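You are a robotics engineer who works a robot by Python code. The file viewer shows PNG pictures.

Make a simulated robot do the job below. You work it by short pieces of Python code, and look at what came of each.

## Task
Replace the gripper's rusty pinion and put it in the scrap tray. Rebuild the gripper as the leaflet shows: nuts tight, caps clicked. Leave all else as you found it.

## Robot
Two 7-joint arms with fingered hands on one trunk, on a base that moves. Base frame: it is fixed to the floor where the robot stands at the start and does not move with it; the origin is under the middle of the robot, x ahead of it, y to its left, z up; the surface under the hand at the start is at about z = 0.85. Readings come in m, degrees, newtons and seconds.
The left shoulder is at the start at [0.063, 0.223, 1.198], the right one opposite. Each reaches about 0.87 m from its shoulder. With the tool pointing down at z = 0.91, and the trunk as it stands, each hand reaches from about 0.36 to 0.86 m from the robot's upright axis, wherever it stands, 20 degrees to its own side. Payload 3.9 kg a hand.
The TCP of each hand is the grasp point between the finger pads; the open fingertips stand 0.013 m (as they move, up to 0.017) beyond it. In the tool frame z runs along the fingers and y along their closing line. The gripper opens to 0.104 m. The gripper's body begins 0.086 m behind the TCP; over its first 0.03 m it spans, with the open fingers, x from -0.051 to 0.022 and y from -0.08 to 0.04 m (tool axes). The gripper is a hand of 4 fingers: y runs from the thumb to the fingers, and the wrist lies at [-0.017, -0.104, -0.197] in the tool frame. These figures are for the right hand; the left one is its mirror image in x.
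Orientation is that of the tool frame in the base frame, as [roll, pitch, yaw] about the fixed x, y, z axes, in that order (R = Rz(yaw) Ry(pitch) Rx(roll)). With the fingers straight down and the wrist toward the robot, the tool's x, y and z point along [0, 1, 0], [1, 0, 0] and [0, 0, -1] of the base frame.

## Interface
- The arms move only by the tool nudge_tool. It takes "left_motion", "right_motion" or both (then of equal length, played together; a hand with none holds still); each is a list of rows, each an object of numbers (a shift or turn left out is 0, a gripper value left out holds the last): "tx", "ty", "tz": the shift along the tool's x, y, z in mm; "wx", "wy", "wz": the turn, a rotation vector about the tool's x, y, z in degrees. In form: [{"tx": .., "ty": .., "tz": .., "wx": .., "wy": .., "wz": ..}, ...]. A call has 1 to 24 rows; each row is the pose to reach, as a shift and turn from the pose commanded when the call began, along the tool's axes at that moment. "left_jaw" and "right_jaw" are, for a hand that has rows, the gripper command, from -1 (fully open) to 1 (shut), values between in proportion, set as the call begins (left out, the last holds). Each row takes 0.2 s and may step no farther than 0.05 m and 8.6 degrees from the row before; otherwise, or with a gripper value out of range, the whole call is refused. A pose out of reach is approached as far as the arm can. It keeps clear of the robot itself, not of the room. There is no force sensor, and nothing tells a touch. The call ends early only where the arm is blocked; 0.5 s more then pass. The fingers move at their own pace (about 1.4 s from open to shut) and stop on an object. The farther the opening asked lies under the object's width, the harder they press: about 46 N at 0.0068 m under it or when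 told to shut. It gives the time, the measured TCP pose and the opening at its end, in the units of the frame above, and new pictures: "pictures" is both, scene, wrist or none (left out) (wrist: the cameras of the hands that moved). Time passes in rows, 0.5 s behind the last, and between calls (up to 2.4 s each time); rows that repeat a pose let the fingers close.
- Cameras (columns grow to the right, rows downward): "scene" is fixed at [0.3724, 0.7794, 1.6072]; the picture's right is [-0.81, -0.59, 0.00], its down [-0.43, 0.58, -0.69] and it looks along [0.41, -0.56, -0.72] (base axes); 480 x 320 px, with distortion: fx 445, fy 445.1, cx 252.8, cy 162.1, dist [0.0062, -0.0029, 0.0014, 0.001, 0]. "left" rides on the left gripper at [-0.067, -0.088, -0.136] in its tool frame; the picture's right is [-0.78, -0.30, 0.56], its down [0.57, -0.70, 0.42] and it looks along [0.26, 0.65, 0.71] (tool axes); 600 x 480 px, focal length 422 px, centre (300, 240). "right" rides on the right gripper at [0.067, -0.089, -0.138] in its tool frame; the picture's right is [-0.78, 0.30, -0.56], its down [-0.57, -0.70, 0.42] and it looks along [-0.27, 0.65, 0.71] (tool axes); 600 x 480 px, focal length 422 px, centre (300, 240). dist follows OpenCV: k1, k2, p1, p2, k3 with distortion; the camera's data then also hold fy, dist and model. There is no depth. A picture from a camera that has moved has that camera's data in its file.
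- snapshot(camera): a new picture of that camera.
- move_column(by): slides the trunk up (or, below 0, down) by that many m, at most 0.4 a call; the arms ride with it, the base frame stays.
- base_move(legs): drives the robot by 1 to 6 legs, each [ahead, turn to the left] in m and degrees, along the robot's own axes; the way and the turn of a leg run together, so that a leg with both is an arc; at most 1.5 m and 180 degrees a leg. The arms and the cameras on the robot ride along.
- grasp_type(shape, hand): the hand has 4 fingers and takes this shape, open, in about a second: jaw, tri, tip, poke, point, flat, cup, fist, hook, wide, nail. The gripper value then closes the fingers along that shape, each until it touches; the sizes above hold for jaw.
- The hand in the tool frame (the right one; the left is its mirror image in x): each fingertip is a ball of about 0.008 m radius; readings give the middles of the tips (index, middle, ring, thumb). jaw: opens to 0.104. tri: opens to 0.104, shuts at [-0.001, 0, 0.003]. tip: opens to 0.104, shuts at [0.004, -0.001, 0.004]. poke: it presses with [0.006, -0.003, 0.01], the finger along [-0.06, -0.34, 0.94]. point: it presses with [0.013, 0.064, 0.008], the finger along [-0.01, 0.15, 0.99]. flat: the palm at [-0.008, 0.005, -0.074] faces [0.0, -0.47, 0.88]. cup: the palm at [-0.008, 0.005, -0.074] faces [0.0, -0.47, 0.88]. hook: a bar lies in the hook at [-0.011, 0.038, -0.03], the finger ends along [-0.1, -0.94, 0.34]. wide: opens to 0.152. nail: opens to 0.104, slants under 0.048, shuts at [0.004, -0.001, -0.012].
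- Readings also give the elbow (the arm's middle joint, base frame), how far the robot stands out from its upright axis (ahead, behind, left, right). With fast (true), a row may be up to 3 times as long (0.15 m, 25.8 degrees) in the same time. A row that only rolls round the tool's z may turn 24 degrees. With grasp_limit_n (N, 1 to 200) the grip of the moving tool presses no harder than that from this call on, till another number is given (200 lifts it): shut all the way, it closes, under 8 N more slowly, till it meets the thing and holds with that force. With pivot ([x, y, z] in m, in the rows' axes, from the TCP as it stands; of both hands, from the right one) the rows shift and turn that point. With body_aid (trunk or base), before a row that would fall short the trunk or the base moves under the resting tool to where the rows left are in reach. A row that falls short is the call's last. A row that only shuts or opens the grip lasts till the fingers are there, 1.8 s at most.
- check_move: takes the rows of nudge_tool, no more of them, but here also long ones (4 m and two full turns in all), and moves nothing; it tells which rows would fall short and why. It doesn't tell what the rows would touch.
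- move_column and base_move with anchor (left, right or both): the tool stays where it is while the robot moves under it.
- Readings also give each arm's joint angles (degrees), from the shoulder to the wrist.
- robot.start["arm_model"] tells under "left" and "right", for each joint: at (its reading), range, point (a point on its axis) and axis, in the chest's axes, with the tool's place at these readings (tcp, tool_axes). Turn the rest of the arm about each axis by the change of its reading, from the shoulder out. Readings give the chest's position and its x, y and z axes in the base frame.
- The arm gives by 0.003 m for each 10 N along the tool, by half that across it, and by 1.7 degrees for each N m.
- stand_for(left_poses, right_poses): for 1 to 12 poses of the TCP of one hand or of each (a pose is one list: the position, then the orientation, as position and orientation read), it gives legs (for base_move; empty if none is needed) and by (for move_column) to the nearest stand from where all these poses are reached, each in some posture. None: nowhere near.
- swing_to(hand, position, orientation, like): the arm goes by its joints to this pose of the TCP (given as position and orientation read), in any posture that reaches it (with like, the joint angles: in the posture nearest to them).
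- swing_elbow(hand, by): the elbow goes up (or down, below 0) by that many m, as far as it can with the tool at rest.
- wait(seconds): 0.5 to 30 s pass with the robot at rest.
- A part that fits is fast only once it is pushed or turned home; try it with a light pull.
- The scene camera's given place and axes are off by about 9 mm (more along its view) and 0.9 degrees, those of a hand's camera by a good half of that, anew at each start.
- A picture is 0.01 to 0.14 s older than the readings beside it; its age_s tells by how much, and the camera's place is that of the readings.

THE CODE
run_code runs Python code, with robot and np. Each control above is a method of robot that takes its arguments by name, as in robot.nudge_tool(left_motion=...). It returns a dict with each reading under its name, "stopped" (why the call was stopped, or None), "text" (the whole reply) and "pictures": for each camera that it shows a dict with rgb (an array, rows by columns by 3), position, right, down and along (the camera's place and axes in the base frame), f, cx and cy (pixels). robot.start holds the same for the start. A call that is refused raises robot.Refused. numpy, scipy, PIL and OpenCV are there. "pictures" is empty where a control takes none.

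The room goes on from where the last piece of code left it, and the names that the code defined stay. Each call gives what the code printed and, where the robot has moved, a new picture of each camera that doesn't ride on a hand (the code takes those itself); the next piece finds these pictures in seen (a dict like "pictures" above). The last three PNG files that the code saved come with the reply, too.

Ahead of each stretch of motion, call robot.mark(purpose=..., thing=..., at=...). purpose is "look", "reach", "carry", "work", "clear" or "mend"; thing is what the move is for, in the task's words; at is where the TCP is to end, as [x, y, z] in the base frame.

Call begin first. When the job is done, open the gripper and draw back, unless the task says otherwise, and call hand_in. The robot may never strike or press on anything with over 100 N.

Request:
begin()

```text
The code runs in /workdir/runs/start0.
clock: 0.0
left_position: [0.3362, 0.4864, 1.0463]
left_orientation: [-179.9, 0.0, 90.0]
left_finger_gap: 0.1039
left_shape: jaw
left_fingertips: [[-0.0116, 0.0585, 0.0034], [0.0113, 0.0602, 0.0041], [0.0348, 0.0599, 0.0001], [0.0, -0.06, 0.0008]]
left_joint angles: [-19.0, 38.5, 52.9, 139.4, 66.7, -101.5, 0.8]
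left_elbow: [-0.0034, 0.4221, 0.9944]
right_position: [0.5196, 0.0987, 1.0911]
right_orientation: [-180.0, 0.0, 89.9]
right_finger_gap: 0.1036
right_shape: jaw
right_fingertips: [[0.0119, 0.0591, 0.0027], [-0.0111, 0.0599, 0.0041], [-0.0351, 0.0591, 0.0006], [0.0006, -0.0601, 0.0005]]
right_joint angles: [97.1, 34.2, -68.3, 92.4, -114.4, 88.7, -102.4]
right_elbow: [0.3711, -0.257, 1.2792]
trunk travel left (down, up): [-0.65, 0.29]
robot x, y, heading: [0.0031, -0.0024, 0.3]
stands out: [0.597, 0.235, 0.538, 0.317]
chest position: [0.0009, 0.0003, 1.1976]
chest axes: [[1.0, 0.0, -0.0001], [0.0, 1.0, -0.0002], [0.0001, 0.0002, 1.0]]
at 0 s; pictures: scene
```

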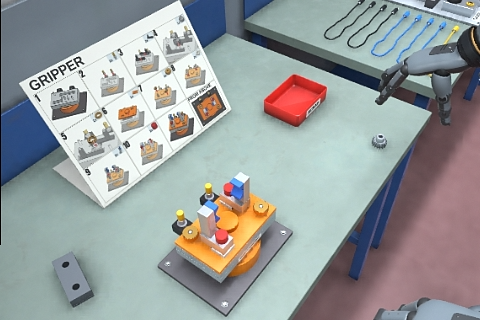

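```python
from PIL import Image
import json
print({k:(v if k not in ('pictures','text') else None) for k,v in robot.start.items()})
def save(p,name,scale=1):
    im=Image.fromarray(np.asarray(p['rgb']).astype(np.uint8))
    if scale!=1: im=im.resize((int(im.width*scale),int(im.height*scale)),Image.LANCZOS)
    im.save(name)
P={}
for c in ['scene','left','right']:
    r=robot.snapshot(camera=c)
    P[c]=r['pictures'][c]
    print(c,{k:v for k,v in P[c].items() if k!='rgb'})
save(P['scene'],'s0.png',3)
save(P['left'],'l0.png',1.5)
save(P['right'],'r0.png',1.5)
```

```text
{'stopped': None, 'text': None, 'clock': 0.0, 'left_position': [0.3362, 0.4864, 1.0463], 'left_orientation': [-179.9, 0.0, 90.0], 'left_finger_gap': 0.1039, 'left_shape': 'jaw', 'left_fingertips': [[-0.0116, 0.0585, 0.0034], [0.0113, 0.0602, 0.0041], [0.0348, 0.0599, 0.0001], [0.0, -0.06, 0.0008]], 'left_joint angles': [-19.0, 38.5, 52.9, 139.4, 66.7, -101.5, 0.8], 'left_elbow': [-0.0034, 0.4221, 0.9944], 'right_position': [0.5196, 0.0987, 1.0911], 'right_orientation': [-180.0, 0.0, 89.9], 'right_finger_gap': 0.1036, 'right_shape': 'jaw', 'right_fingertips': [[0.0119, 0.0591, 0.0027], [-0.0111, 0.0599, 0.0041], [-0.0351, 0.0591, 0.0006], [0.0006, -0.0601, 0.0005]], 'right_joint angles': [97.1, 34.2, -68.3, 92.4, -114.4, 88.7, -102.4], 'right_elbow': [0.3711, -0.257, 1.2792], 'trunk travel left (down, up)': [-0.65, 0.29], 'robot x, y, heading': [0.0031, -0.0024, 0.3], 'stands out': [0.597, 0.235, 0.538, 0.317], 'chest position': [0.0009, 0.0003, 1.1976], 'chest axes': [[1.0, 0.0, -0.0001], [0.0, 1.0, -0.0002], [0.0001, 0.0002, 1.0]], 'pictures': None, 'arm_model': {'left': {'at': [-19.0, 38.51, 52.91, 139.36, 66.66, -101.46, 0.81], 'range': [[-66.0, 170.0], [-23.0, 147.0], [-147.0, 147.0], [2.0, 144.0], [-164.0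, 164.0], [-115.0, 115.0], [-172.0, 172.0]], 'point': [[0.0698, 0.1533, 0.0001], [0.0631, 0.2225, 0.0012], [0.0368, 0.2753, -0.0625], [-0.0047, 0.4187, -0.2023], [0.0767, 0.4445, -0.1282], [0.231, 0.5029, 0.0458], [0.2642, 0.5029, 0.0019]], 'axis': [[0.0, -0.9553, -0.2957], [0.9455, 0.0963, -0.311], [0.3033, -0.6078, 0.7339], [0.6829, -0.3986, -0.6122], [-0.663, 0.0139, -0.7485], [-0.0112, -0.9999, -0.0086], [-0.6019, -0.0001, 0.7985]], 'slides': [False, False, False, False, False, False, False], 'tcp': [0.3355, 0.4861, -0.1507], 'tool_axes': [[-0.0001, 1.0, 0.0001], [1.0, 0.0001, 0.0002], [0.0002, 0.0001, -1.0]]}, 'right': {'at': [97.06, 34.19, -68.31, 92.38, -114.44, 88.73, -102.39], 'range': [[-66.0, 170.0], [-23.0, 147.0], [-147.0, 147.0], [2.0, 144.0], [-164.0, 164.0], [-115.0, 115.0], [-172.0, 172.0]], 'point': [[0.0698, -0.1537, 0.0001], [0.0902, -0.2164, 0.0221], [0.1725, -0.2377, 0.0393], [0.3713, -0.2584, 0.0831], [0.42, -0.1579, 0.1014], [0.4147, 0.0816, 0.091], [0.4478, 0.0816, 0.0471]], 'axis': [[0.0, -0.9554, 0.2954], [0.123, -0.2931, -0.9481], [0.949, -0.2446, 0.1987], [-0.2215, -0.0693, 0.9727], [0.1846, 0.9765, 0.1116], [-0.78, 0.2146, -0.5878], [0.6018, 0.0002, -0.7986]], 'slides': [False, False, False, False, False, False, False], 'tcp': [0.5192, 0.0984, -0.1055], 'tool_axes': [[-0.0001, 1.0, 0.0002], [1.0, 0.0001, 0.0], [0.0, 0.0002, -1.0]]}}}
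scene {'position': array([0.3724, 0.7794, 1.6072]), 'right': array([-0.8083, -0.5888,  0.    ]), 'down': array([-0.426 ,  0.5848, -0.6903]), 'along': array([ 0.4065, -0.558 , -0.7235]), 'f': 445.0, 'cx': 252.8, 'cy': 162.1, 'fy': 445.1, 'dist': array([ 0.0062, -0.0029,  0.0014,  0.001 ,  0.    ]), 'model': 'radial', 'age_s': 0.078}
left {'position': array([0.249 , 0.42  , 1.1814]), 'right': array([-0.297 , -0.7766, -0.5557]), 'down': array([-0.7021,  0.5721, -0.4241]), 'along': array([ 0.6472,  0.2641, -0.715 ]), 'f': 422.5, 'cx': 300.0, 'cy': 240.0, 'age_s': 0.075}
right {'position': array([0.4303, 0.1663, 1.2296]), 'right': array([ 0.2973, -0.7755,  0.5569]), 'down': array([-0.701 , -0.5733, -0.4242]), 'along': array([ 0.6484, -0.2643, -0.714 ]), 'f': 422.5, 'cx': 300.0, 'cy': 240.0, 'age_s': 0.104}
at 0 s; pictures: s0.png, l0.png, r0.png
```

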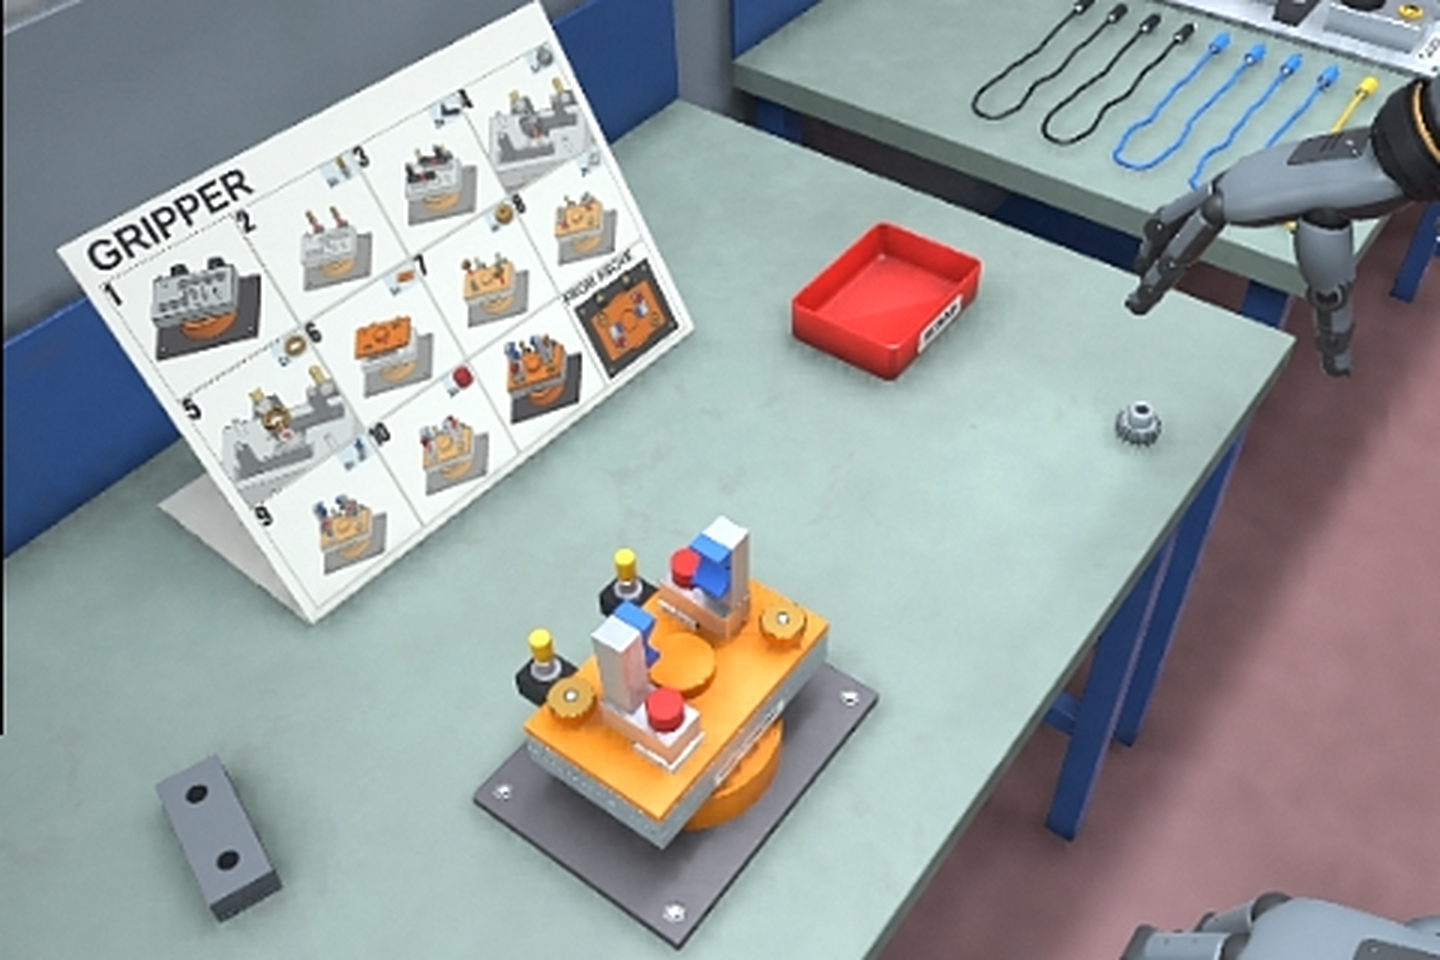

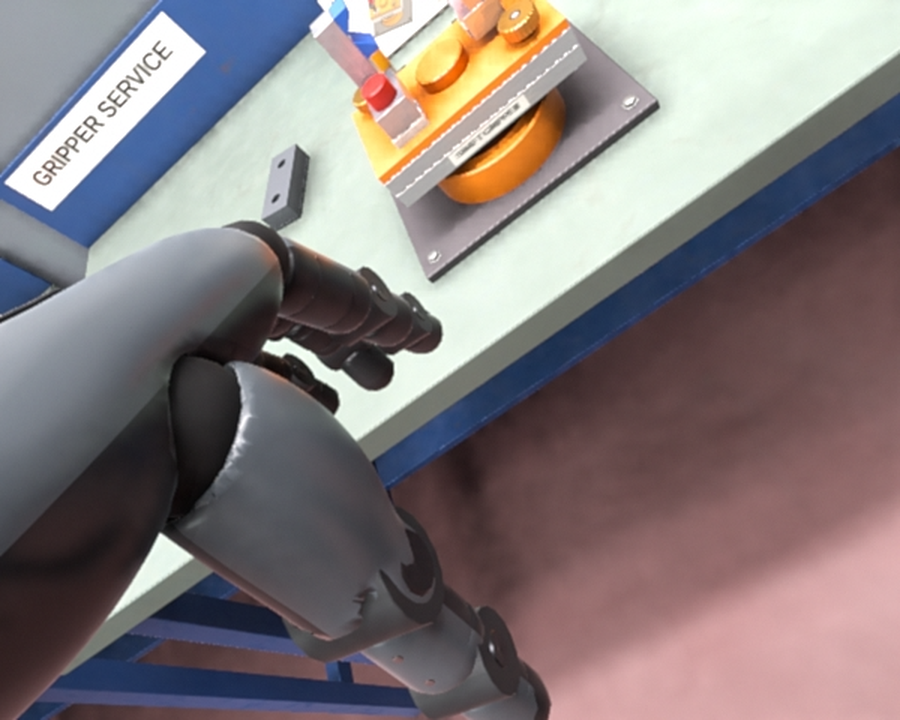

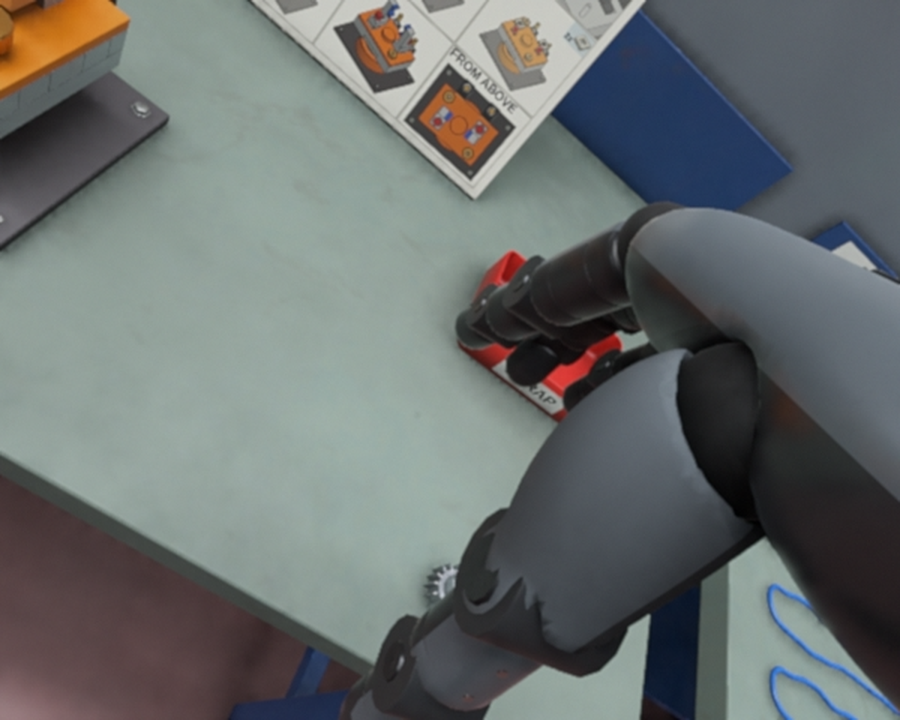

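```python
import cv2
from scipy.spatial.transform import Rotation as Rot
np.set_printoptions(precision=4,suppress=True)
def ray(p,u,v):
    f=p['f'];fy=p.get('fy',f)
    if 'dist' in p:
        K=np.array([[f,0,p['cx']],[0,fy,p['cy']],[0,0,1.]])
        x,y=cv2.undistortPoints(np.array([[[u,v]]],float),K,np.array(p['dist'],float))[0,0]
    else: x=(u-p['cx'])/f;y=(v-p['cy'])/fy
    d=np.array(p['right'])*x+np.array(p['down'])*y+np.array(p['along'])
    return np.array(p['position'],float),d/np.linalg.norm(d)
def onz(p,u,v,z):
    o,d=ray(p,u,v); return o+d*(z-o[2])/d[2]
def proj(p,X):
    X=np.array(X,float)-p['position']
    x=X@p['right'];y=X@p['down'];z=X@p['along']
    x/=z;y/=z
    if 'dist' in p:
        k1,k2,p1,p2,k3=p['dist'];r2=x*x+y*y
        s=1+k1*r2+k2*r2*r2+k3*r2**3
        x,y=x*s+2*p1*x*y+p2*(r2+2*x*x),y*s+p1*(r2+2*y*y)+2*p2*x*y
    return np.array([p['cx']+p['f']*x,p['cy']+p.get('fy',p['f'])*y])
def tri(*obs):
    A=np.zeros((3,3));b=np.zeros(3);L=[]
    for p,u,v in obs:
        o,d=ray(p,u,v);M=np.eye(3)-np.outer(d,d);A+=M;b+=M@o;L.append((o,M))
    X=np.linalg.solve(A,b)
    return X,[round(float(np.linalg.norm(M@(X-o))),4) for o,M in L]
def crop(p,box,name,scale):
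    im=Image.fromarray(np.asarray(p['rgb']).astype(np.uint8)).crop(box)
    im=im.resize((int(im.width*scale),int(im.height*scale)),Image.BICUBIC); im.save(name)
S=P['scene']
for n,(u,v) in dict(plateFL=(679/3,945/3),plateFR=(878/3,696/3),plateBL=(474/3,799/3),pin=(1138/3,432/3),tray=(886/3,320/3),block=(220/3,850/3),tcorner=(1293/3,340/3),tedge=(865/3,957/3),leafL=(312/3,624/3),leafR=(694/3,328/3)).items():
    print(n,onz(S,u,v,0.85))
print(tri((S,679/3,943/3),(P['left'],431/1.5,277/1.5)))
print(tri((S,878/3,696/3),(P['left'],659/1.5,102/1.5),(P['right'],168/1.5,117/1.5)))
print(tri((S,694/3,328/3),(P['right'],474/1.5,197/1.5)))
crop(S,(10,0,240,215),'a.png',6)
crop(S,(150,160,300,320),'b.png',7)
crop(P['left'],(190,0,450,200),'c.png',5)
```

```text
plateFL [0.6157 0.5251 0.85  ]
plateFR [0.6158 0.307  0.85  ]
plateBL [0.7823 0.5262 0.85  ]
pin [ 0.584  -0.0362  0.85  ]
tray [ 0.8265 -0.0367  0.85  ]
block [0.8848 0.6449 0.85  ]
tcorner [ 0.5245 -0.2228  0.85  ]
tedge [0.5232 0.4666 0.85  ]
leafL [0.9756 0.4926 0.85  ]
leafR [0.9578 0.0726 0.85  ]
(array([0.6139, 0.5264, 0.8649]), [0.0032, 0.0032])
(array([0.6518, 0.3032, 0.8849]), [0.0473, 0.0431, 0.0882])
(array([0.9548, 0.0767, 0.8601]), [0.0046, 0.0046])
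at 0 s; pictures: a.png, b.png, c.png
```

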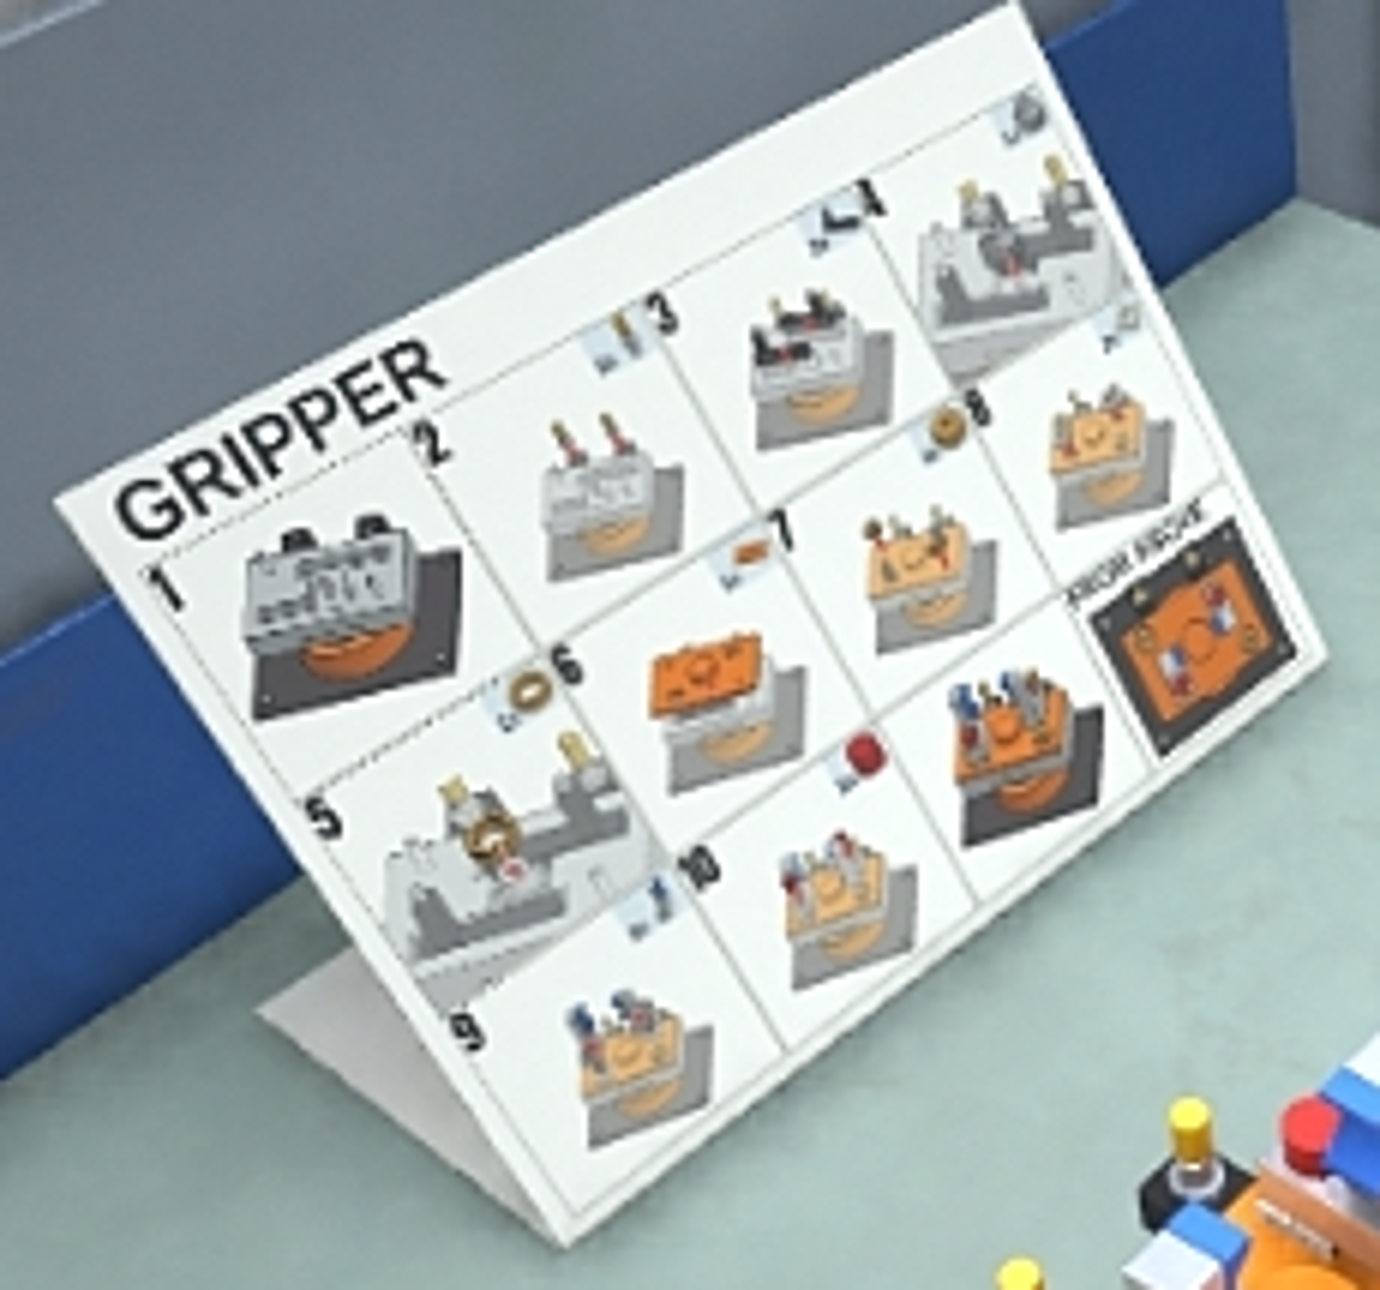

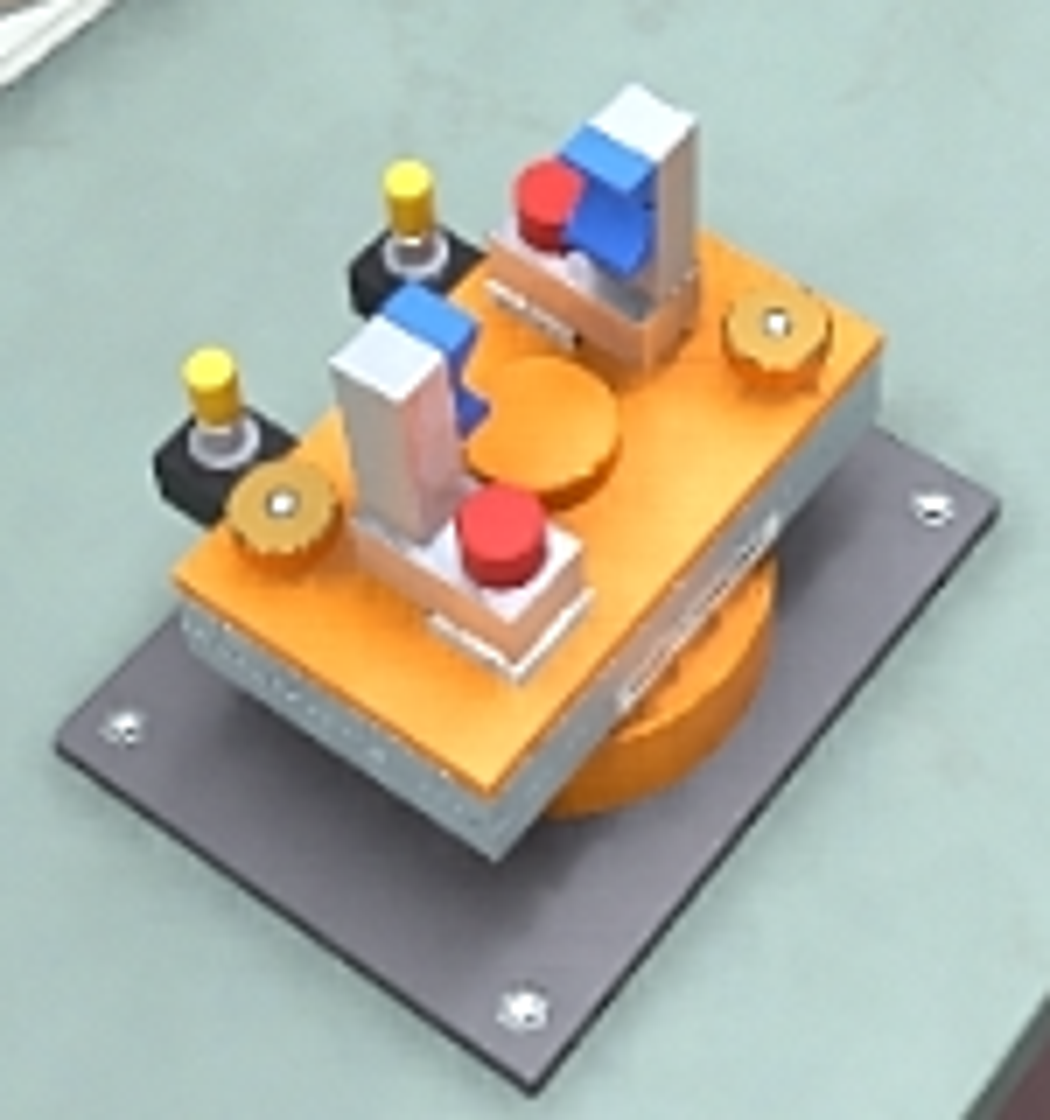

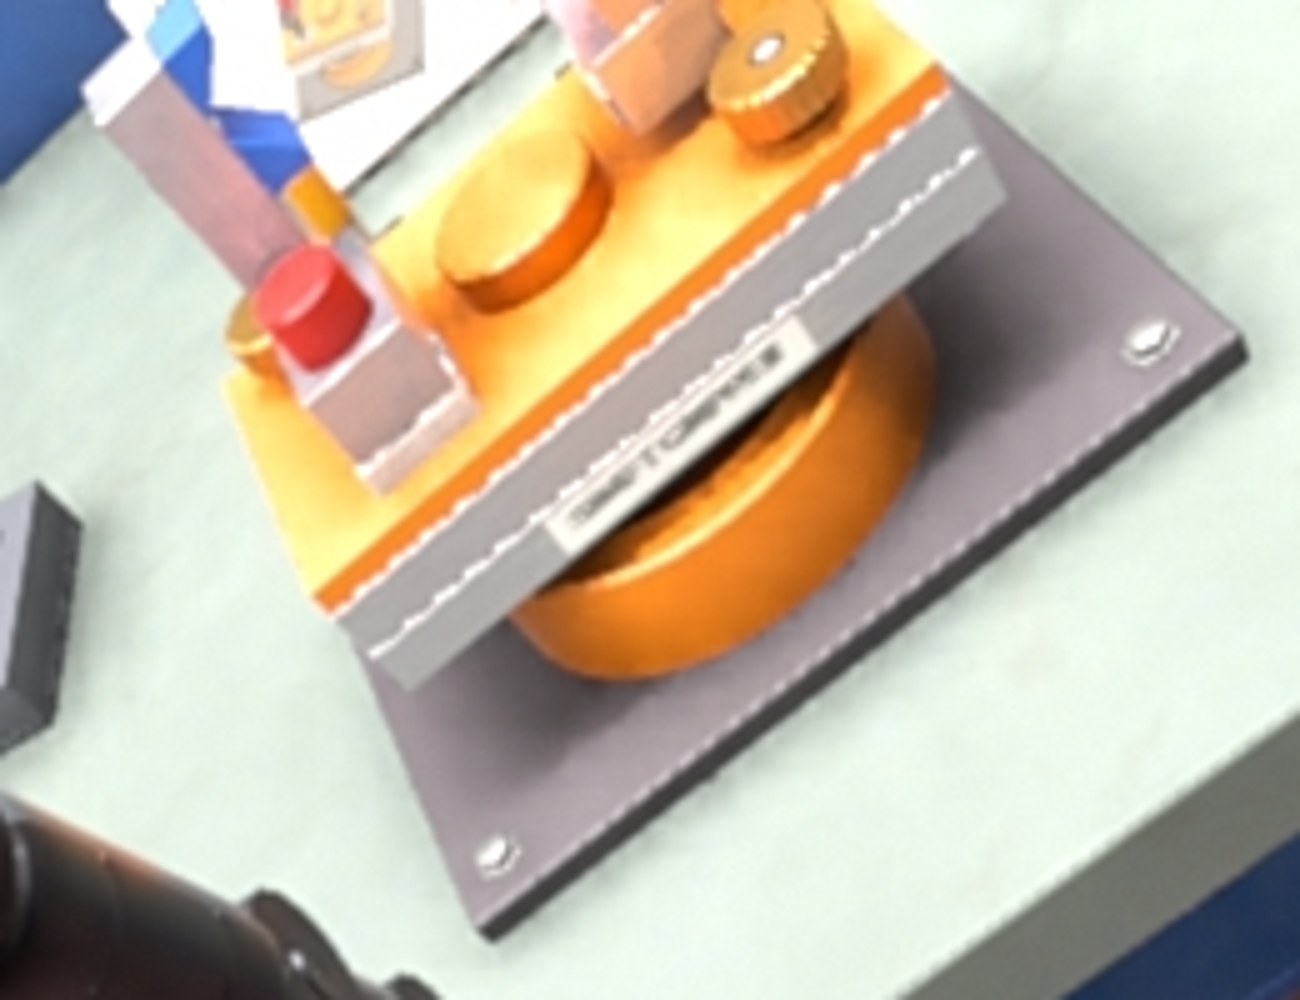

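```python
L=P['left']
def sb(u,v): return (S,150+(u+.5)/7-.5,160+(v+.5)/7-.5)
def lc(u,v): return (L,190+(u+.5)/5-.5,(v+.5)/5-.5)
pairs={'capL':((500,520),(297,283)),'nutR':((777,322),(767,48)),'coverFL':((490,790),(313,598)),'coverFR':((886,335),(941,60)),'coverBL':((172,573),(220,385)),
'housFLb':((497,862),(408,692)),'plateFL':((535,1085),(482,928)),'plateFR':((998,500),(1243,335)),'boltFL':((523,1008),(496,855)),'boltFR':((932,508),(1150,340)),'boss':((545,420),(513,205)),'fingL':((388,358),(122,80))}
for k,(a,b) in pairs.items(): print(k,*tri(sb(*a),lc(*b)))
AM=robot.start['arm_model']
def fk(side,q):
    m=AM[side];R=np.eye(3);t=np.zeros(3);pts=[];axs=[]
    for i in range(7):
        a=np.array(m['axis'][i]);a/=np.linalg.norm(a);p=np.array(m['point'][i])
        pts.append(R@p+t);axs.append(R@a)
        Ri=Rot.from_rotvec(a*np.radians(q[i]-m['at'][i])).as_matrix()
        t=R@(p-Ri@p)+t;R=R@Ri
    return R@np.array(m['tcp'])+t,R@np.array(m['tool_axes']).T,np.array(pts),np.array(axs)
def Rdown(yaw): return Rot.from_euler('xyz',[180,0,yaw],degrees=True).as_matrix()
def ik(side,p,R,q0,it=60):
    q=np.array(q0,float);rg=np.array(AM[side]['range']);lo=rg[:,0]+3;hi=rg[:,1]-3
    for _ in range(it):
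        x,Rc,pts,ax=fk(side,q)
        e=np.r_[p-x,0.3*Rot.from_matrix(R@Rc.T).as_rotvec()]
        if np.linalg.norm(e)<3e-4: return q,True
        J=np.vstack([np.cross(ax,x-pts).T,0.3*ax.T])
        w=np.ones(7)
        for _2 in range(2):
            Jw=J*w;dq=np.degrees(w*(Jw.T@np.linalg.solve(Jw@Jw.T+1e-4*np.eye(6),e)))
            w=np.where(((q+dq>hi)|(q+dq<lo)),0.05,w)
        dq*=min(1,15/np.abs(dq).max());q=np.clip(q+dq,lo,hi)
    return q,False
print(fk('right',AM['right']['at'])[:2])
for side in ['left','right']:
  for xy in [(0.5,0.2),(0.6,0.2),(0.5,0.0),(0.6,0.0),(0.5,-0.2),(0.6,-0.2),(0.7,0.2),(0.7,-0.2)]:
    p=np.array([xy[0],xy[1],0.95-1.1976])
    q=np.array(AM[side]['at']);x0=fk(side,q)[0]
    for s in np.linspace(0,1,8): q,ok=ik(side,x0+(p-x0)*s,Rdown(90),q)
    out=[]
    for sg in (-1,1):
        qq=q.copy();y=90
        while abs(y-90)<270:
            q2,ok2=ik(side,p,Rdown(y+sg*10),qq)
            if not ok2: break
            qq=q2;y+=sg*10
        out.append(y)
    print(side,xy,ok,out,q.round())
```

```text
capL [0.6667 0.4658 0.9858] [0.0003, 0.0003]
nutR [0.6568 0.3661 0.9632] [0.0026, 0.0026]
coverFL [0.6409 0.5047 0.9445] [0.0011, 0.0011]
coverFR [0.6375 0.3429 0.9482] [0.0026, 0.0026]
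coverBL [0.7439 0.5048 0.9435] [0.0003, 0.0003]
housFLb [0.6408 0.505  0.9112] [0.0015, 0.0015]
plateFL [0.6136 0.5277 0.866 ] [0.003, 0.003]
plateFR [0.6098 0.3218 0.8721] [0.0022, 0.0022]
boltFL [0.6268 0.5155 0.8701] [0.0024, 0.0024]
boltFR [0.6228 0.3358 0.8748] [0.0013, 0.0013]
boss [0.6894 0.4223 0.957 ] [0.002, 0.002]
fingL [0.6963 0.4678 1.0265] [0.0015, 0.0015]
(array([ 0.5192,  0.0984, -0.1055]), array([[-0.0001,  1.    ,  0.    ],
       [ 1.    ,  0.0001,  0.0002],
       [ 0.0002,  0.    , -1.    ]]))
left (0.5, 0.2) True [-140, 160] [   8.   -5.   -8.  129.  -10. -100.    5.]
left (0.6, 0.2) True [-120, 180] [ 23.  19. -14. 111.  11. -92.  25.]
left (0.5, 0.0) True [-160, 130] [ 10. -20. -33. 111. -32. -96.  23.]
left (0.6, 0.0) True [-60, 140] [ 32.  -5. -28.  96. -10. -94.  35.]
left (0.5, -0.2) True [-60, 110] [ 39. -20. -49.  81. -15. -99.  60.]
left (0.6, -0.2) True [-10, 130] [ 55. -20. -37.  59.  -7. -86.  58.]
left (0.7, 0.2) True [0, 190] [ 42.  36. -30.  89.  30. -77.  37.]
left (0.7, -0.2) False [80, 90] [  97.  -18. -108.   16.   90.  -55.   64.]
right (0.5, 0.2) True [30, 150] [  92.   11.  -78.   76. -126.   82.  -92.]
right (0.6, 0.2) True [60, 130] [  91.    5.  -76.   53. -125.   72. -109.]
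right (0.5, 0.0) True [-180, 140] [  82.   49.  -78.  111. -127.   78.  -95.]
right (0.6, 0.0) True [-20, 130] [  82.   43.  -77.   90. -124.   69. -109.]
right (0.5, -0.2) True [-180, 120] [  70.   88.  -74.  124. -121.   57. -115.]
right (0.6, -0.2) True [-180, 110] [  71.   75.  -74.  101. -116.   55. -127.]
right (0.7, 0.2) False [90, 90] [  91.  -14.  -28.    9. -161.   59. -137.]
right (0.7, -0.2) True [-10, 100] [  72.   60.  -72.   74. -111.   53. -143.]
at 0 s; pictures: none, as the robot has not moved
```

```python
LOG=[]   # all pictures with hand poses
last={}
def upd(r):
    global last
    last=r
    return r
def pose(side,r=None):
    r=r or last
    return np.array(r[side+'_position'],float),Rot.from_euler('xyz',r[side+'_orientation'],degrees=True).as_matrix()
def snap(c,tag=''):
    r=robot.snapshot(camera=c);p=r['pictures'][c]
    p=dict(p);p['cam']=c;p['tag']=tag;p['id']=len(LOG)
    rr=r if 'left_position' in r else last
    p['poses']={s:pose(s,rr) for s in('left','right')}
    p['tips']={s:np.array(rr[s+'_fingertips']) for s in('left','right')}
    LOG.append(p);return p
def brief(r,sides=('left','right')):
    print('t',r['clock'],'stopped',r['stopped'])
    for s in sides: print(' ',s,r[s+'_position'],r[s+'_orientation'],'gap',r[s+'_finger_gap'],'q',r[s+'_joint angles'],'elbow',r[s+'_elbow'])
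upd(robot.start)
A0={c:snap(c,'start') for c in('scene','left','right')}
robot.mark(purpose='reach',thing='gripper',at=[0.49,0.70,1.046])
r=upd(robot.base_move(legs=[[0.04,62],[0.195,0],[0.04,-62]]))
print(r['text'])
A1={c:snap(c,'afterbase') for c in('scene','left','right')}
save(A1['left'],'l.png',2);save(A1['right'],'r.png',2.5)
```

```text
clock: 7.4
left_position: [0.4852, 0.7046, 1.0463]
left_orientation: [180.0, 0.0, 90.7]
left_finger_gap: 0.1039
left_shape: jaw
left_fingertips: [[-0.0116, 0.0585, 0.0034], [0.0113, 0.0602, 0.0041], [0.0348, 0.0599, 0.0001], [0.0, -0.06, 0.0008]]
left_joint angles: [-19.0, 38.5, 52.9, 139.4, 66.6, -101.4, 0.9]
left_elbow: [0.1445, 0.6351, 0.9971]
right_position: [0.6748, 0.3212, 1.0915]
right_orientation: [-180.0, -0.1, 90.7]
right_finger_gap: 0.1038
right_shape: jaw
right_fingertips: [[0.0119, 0.0591, 0.0027], [-0.0111, 0.0599, 0.0041], [-0.0354, 0.0596, 0.0006], [0.0006, -0.0601, 0.0005]]
right_joint angles: [97.1, 34.2, -68.3, 92.3, -114.4, 88.7, -102.4]
right_elbow: [0.5303, -0.0417, 1.2833]
trunk travel left (down, up): [-0.65, 0.29]
robot x, y, heading: [0.1599, 0.2161, 0.6]
stands out: [0.597, 0.242, 0.538, 0.317]
chest position: [0.1557, 0.216, 1.1967]
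chest axes: [[0.9999, 0.0124, -0.0004], [-0.0124, 0.9999, -0.0001], [0.0004, 0.0001, 1.0]]
at 7 s; pictures: scene, l.png, r.png
```

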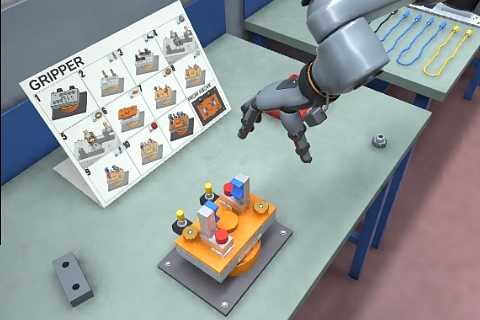

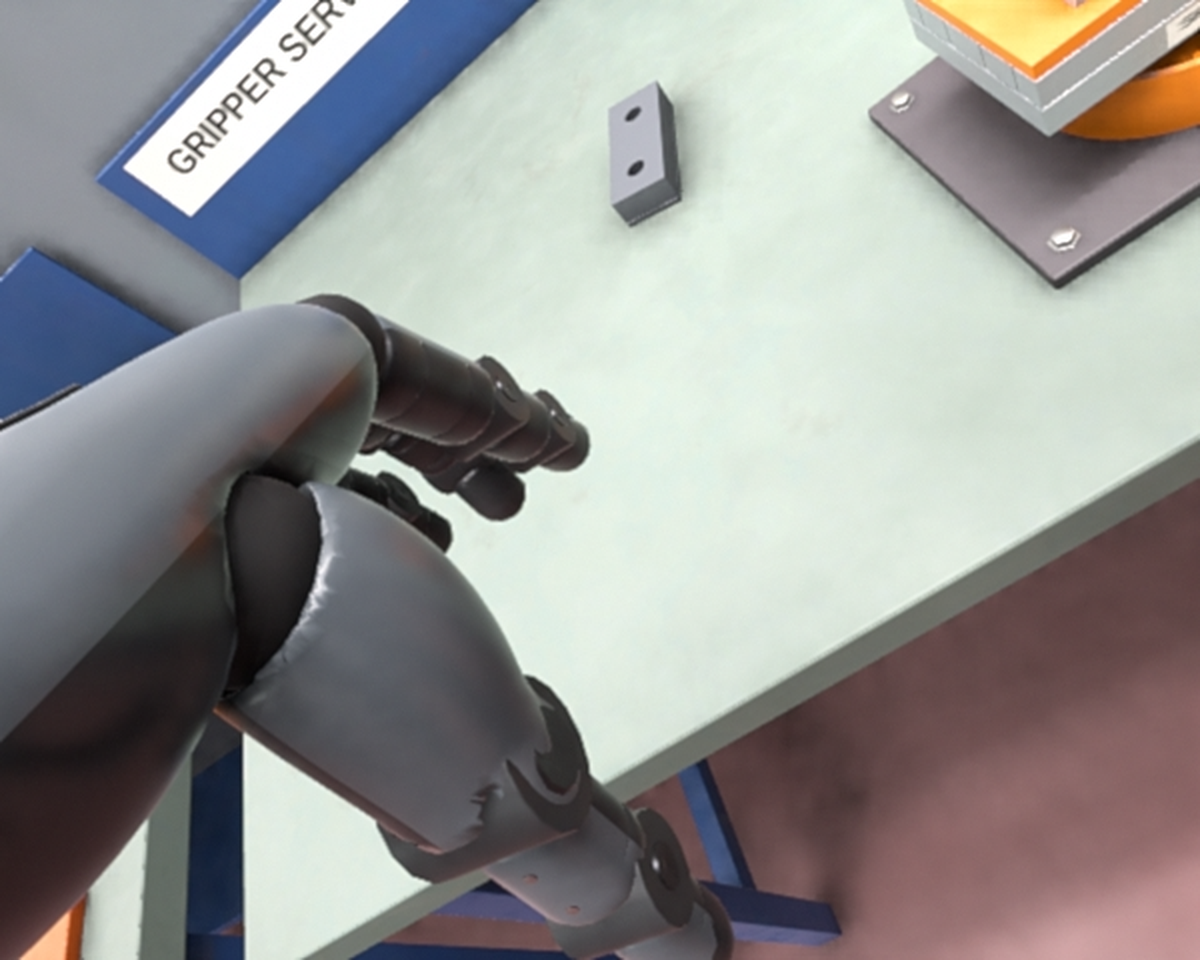

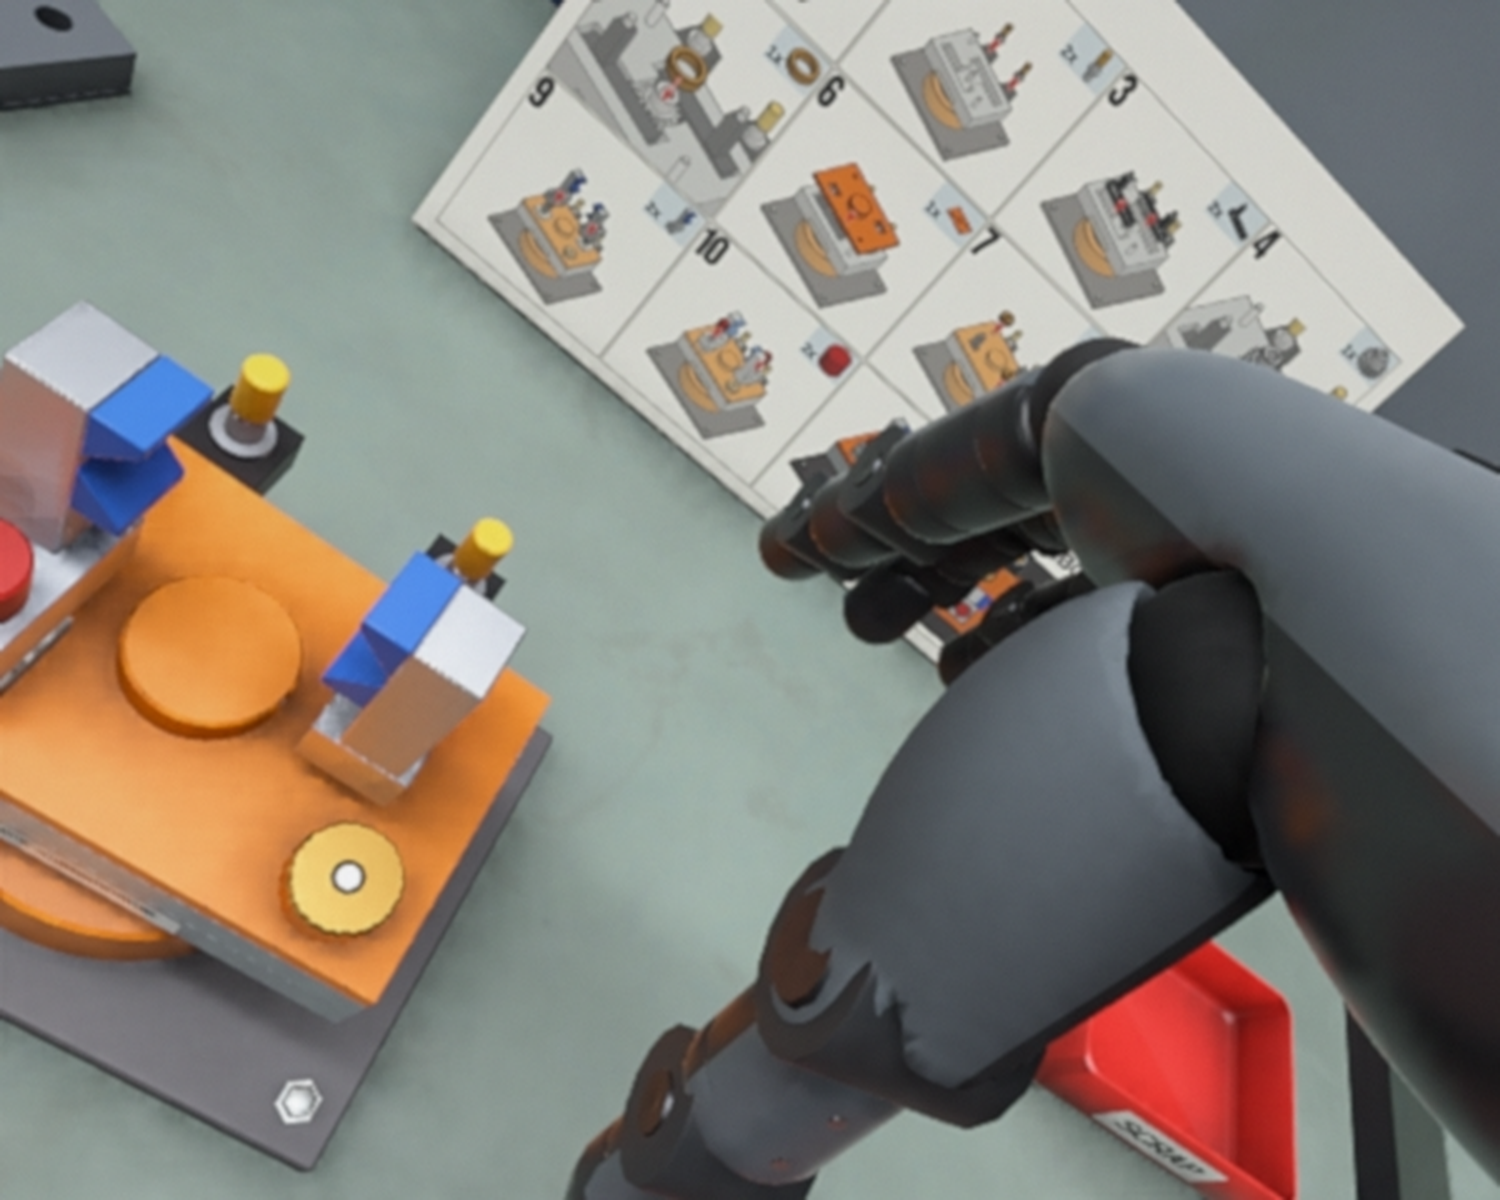

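```python
def snapn(c,tag='',n=4):
    p=snap(c,tag);acc=np.asarray(p['rgb']).astype(np.float32)
    for i in range(n-1): acc+=np.asarray(robot.snapshot(camera=c)['pictures'][c]['rgb'])
    p['rgb']=np.clip(acc/n+.5,0,255).astype(np.uint8);return p
r=robot.snapshot(camera='right');print(r.keys(), r.get('clock'))
R1=snapn('right','afterbase',6)
print(robot.snapshot(camera='right').get('clock'))
def rect(p,C,W=1680,H=1280,box=(0,0,1,1)):
    TL,TR,BL=C
    us=box[0]+(box[2]-box[0])*(np.arange(W)+.5)/W;vs=box[1]+(box[3]-box[1])*(np.arange(H)+.5)/H
    X=TL+us[None,:,None]*(TR-TL)+vs[:,None,None]*(BL-TL)
    uv=proj(p,X.reshape(-1,3)).T.reshape(H,W,2).astype(np.float32)
    return cv2.remap(p['rgb'],uv[...,0],uv[...,1],cv2.INTER_LANCZOS4)
BL=tri((S,10+565/6,1248/6),(R1,412/2.5,219/2.5));TR=tri((S,10+1015/6,0),(R1,1466/2.5,327/2.5));BR=tri((S,10+1332/6,655/6),(A0['right'],474/1.5,197/1.5))
print(BL,TR,BR)
TL=BL[0]+TR[0]-BR[0]
im=rect(R1,(TL,TR[0],BL[0]))
im=cv2.addWeighted(im,2.0,cv2.GaussianBlur(im,(0,0),5),-1.0,0)
Image.fromarray(im).save('a.png')
im=rect(A0['right'],(TL,TR[0],BL[0]),1200,1000,(0.45,0.35,1.02,1.02))
im=cv2.addWeighted(im,2.0,cv2.GaussianBlur(im,(0,0),6),-1.0,0)
Image.fromarray(im).save('b.png')
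```

```text
dict_keys(['stopped', 'text', 'taken', 'pictures']) None
None
(array([0.9815, 0.4896, 0.854 ]), [0.0077, 0.0077]) (array([1.0977, 0.0764, 1.1156]), [0.0007, 0.0007]) (array([0.9522, 0.0771, 0.862 ]), [0.0044, 0.0044])
at 7 s; pictures: a.png, b.png
```

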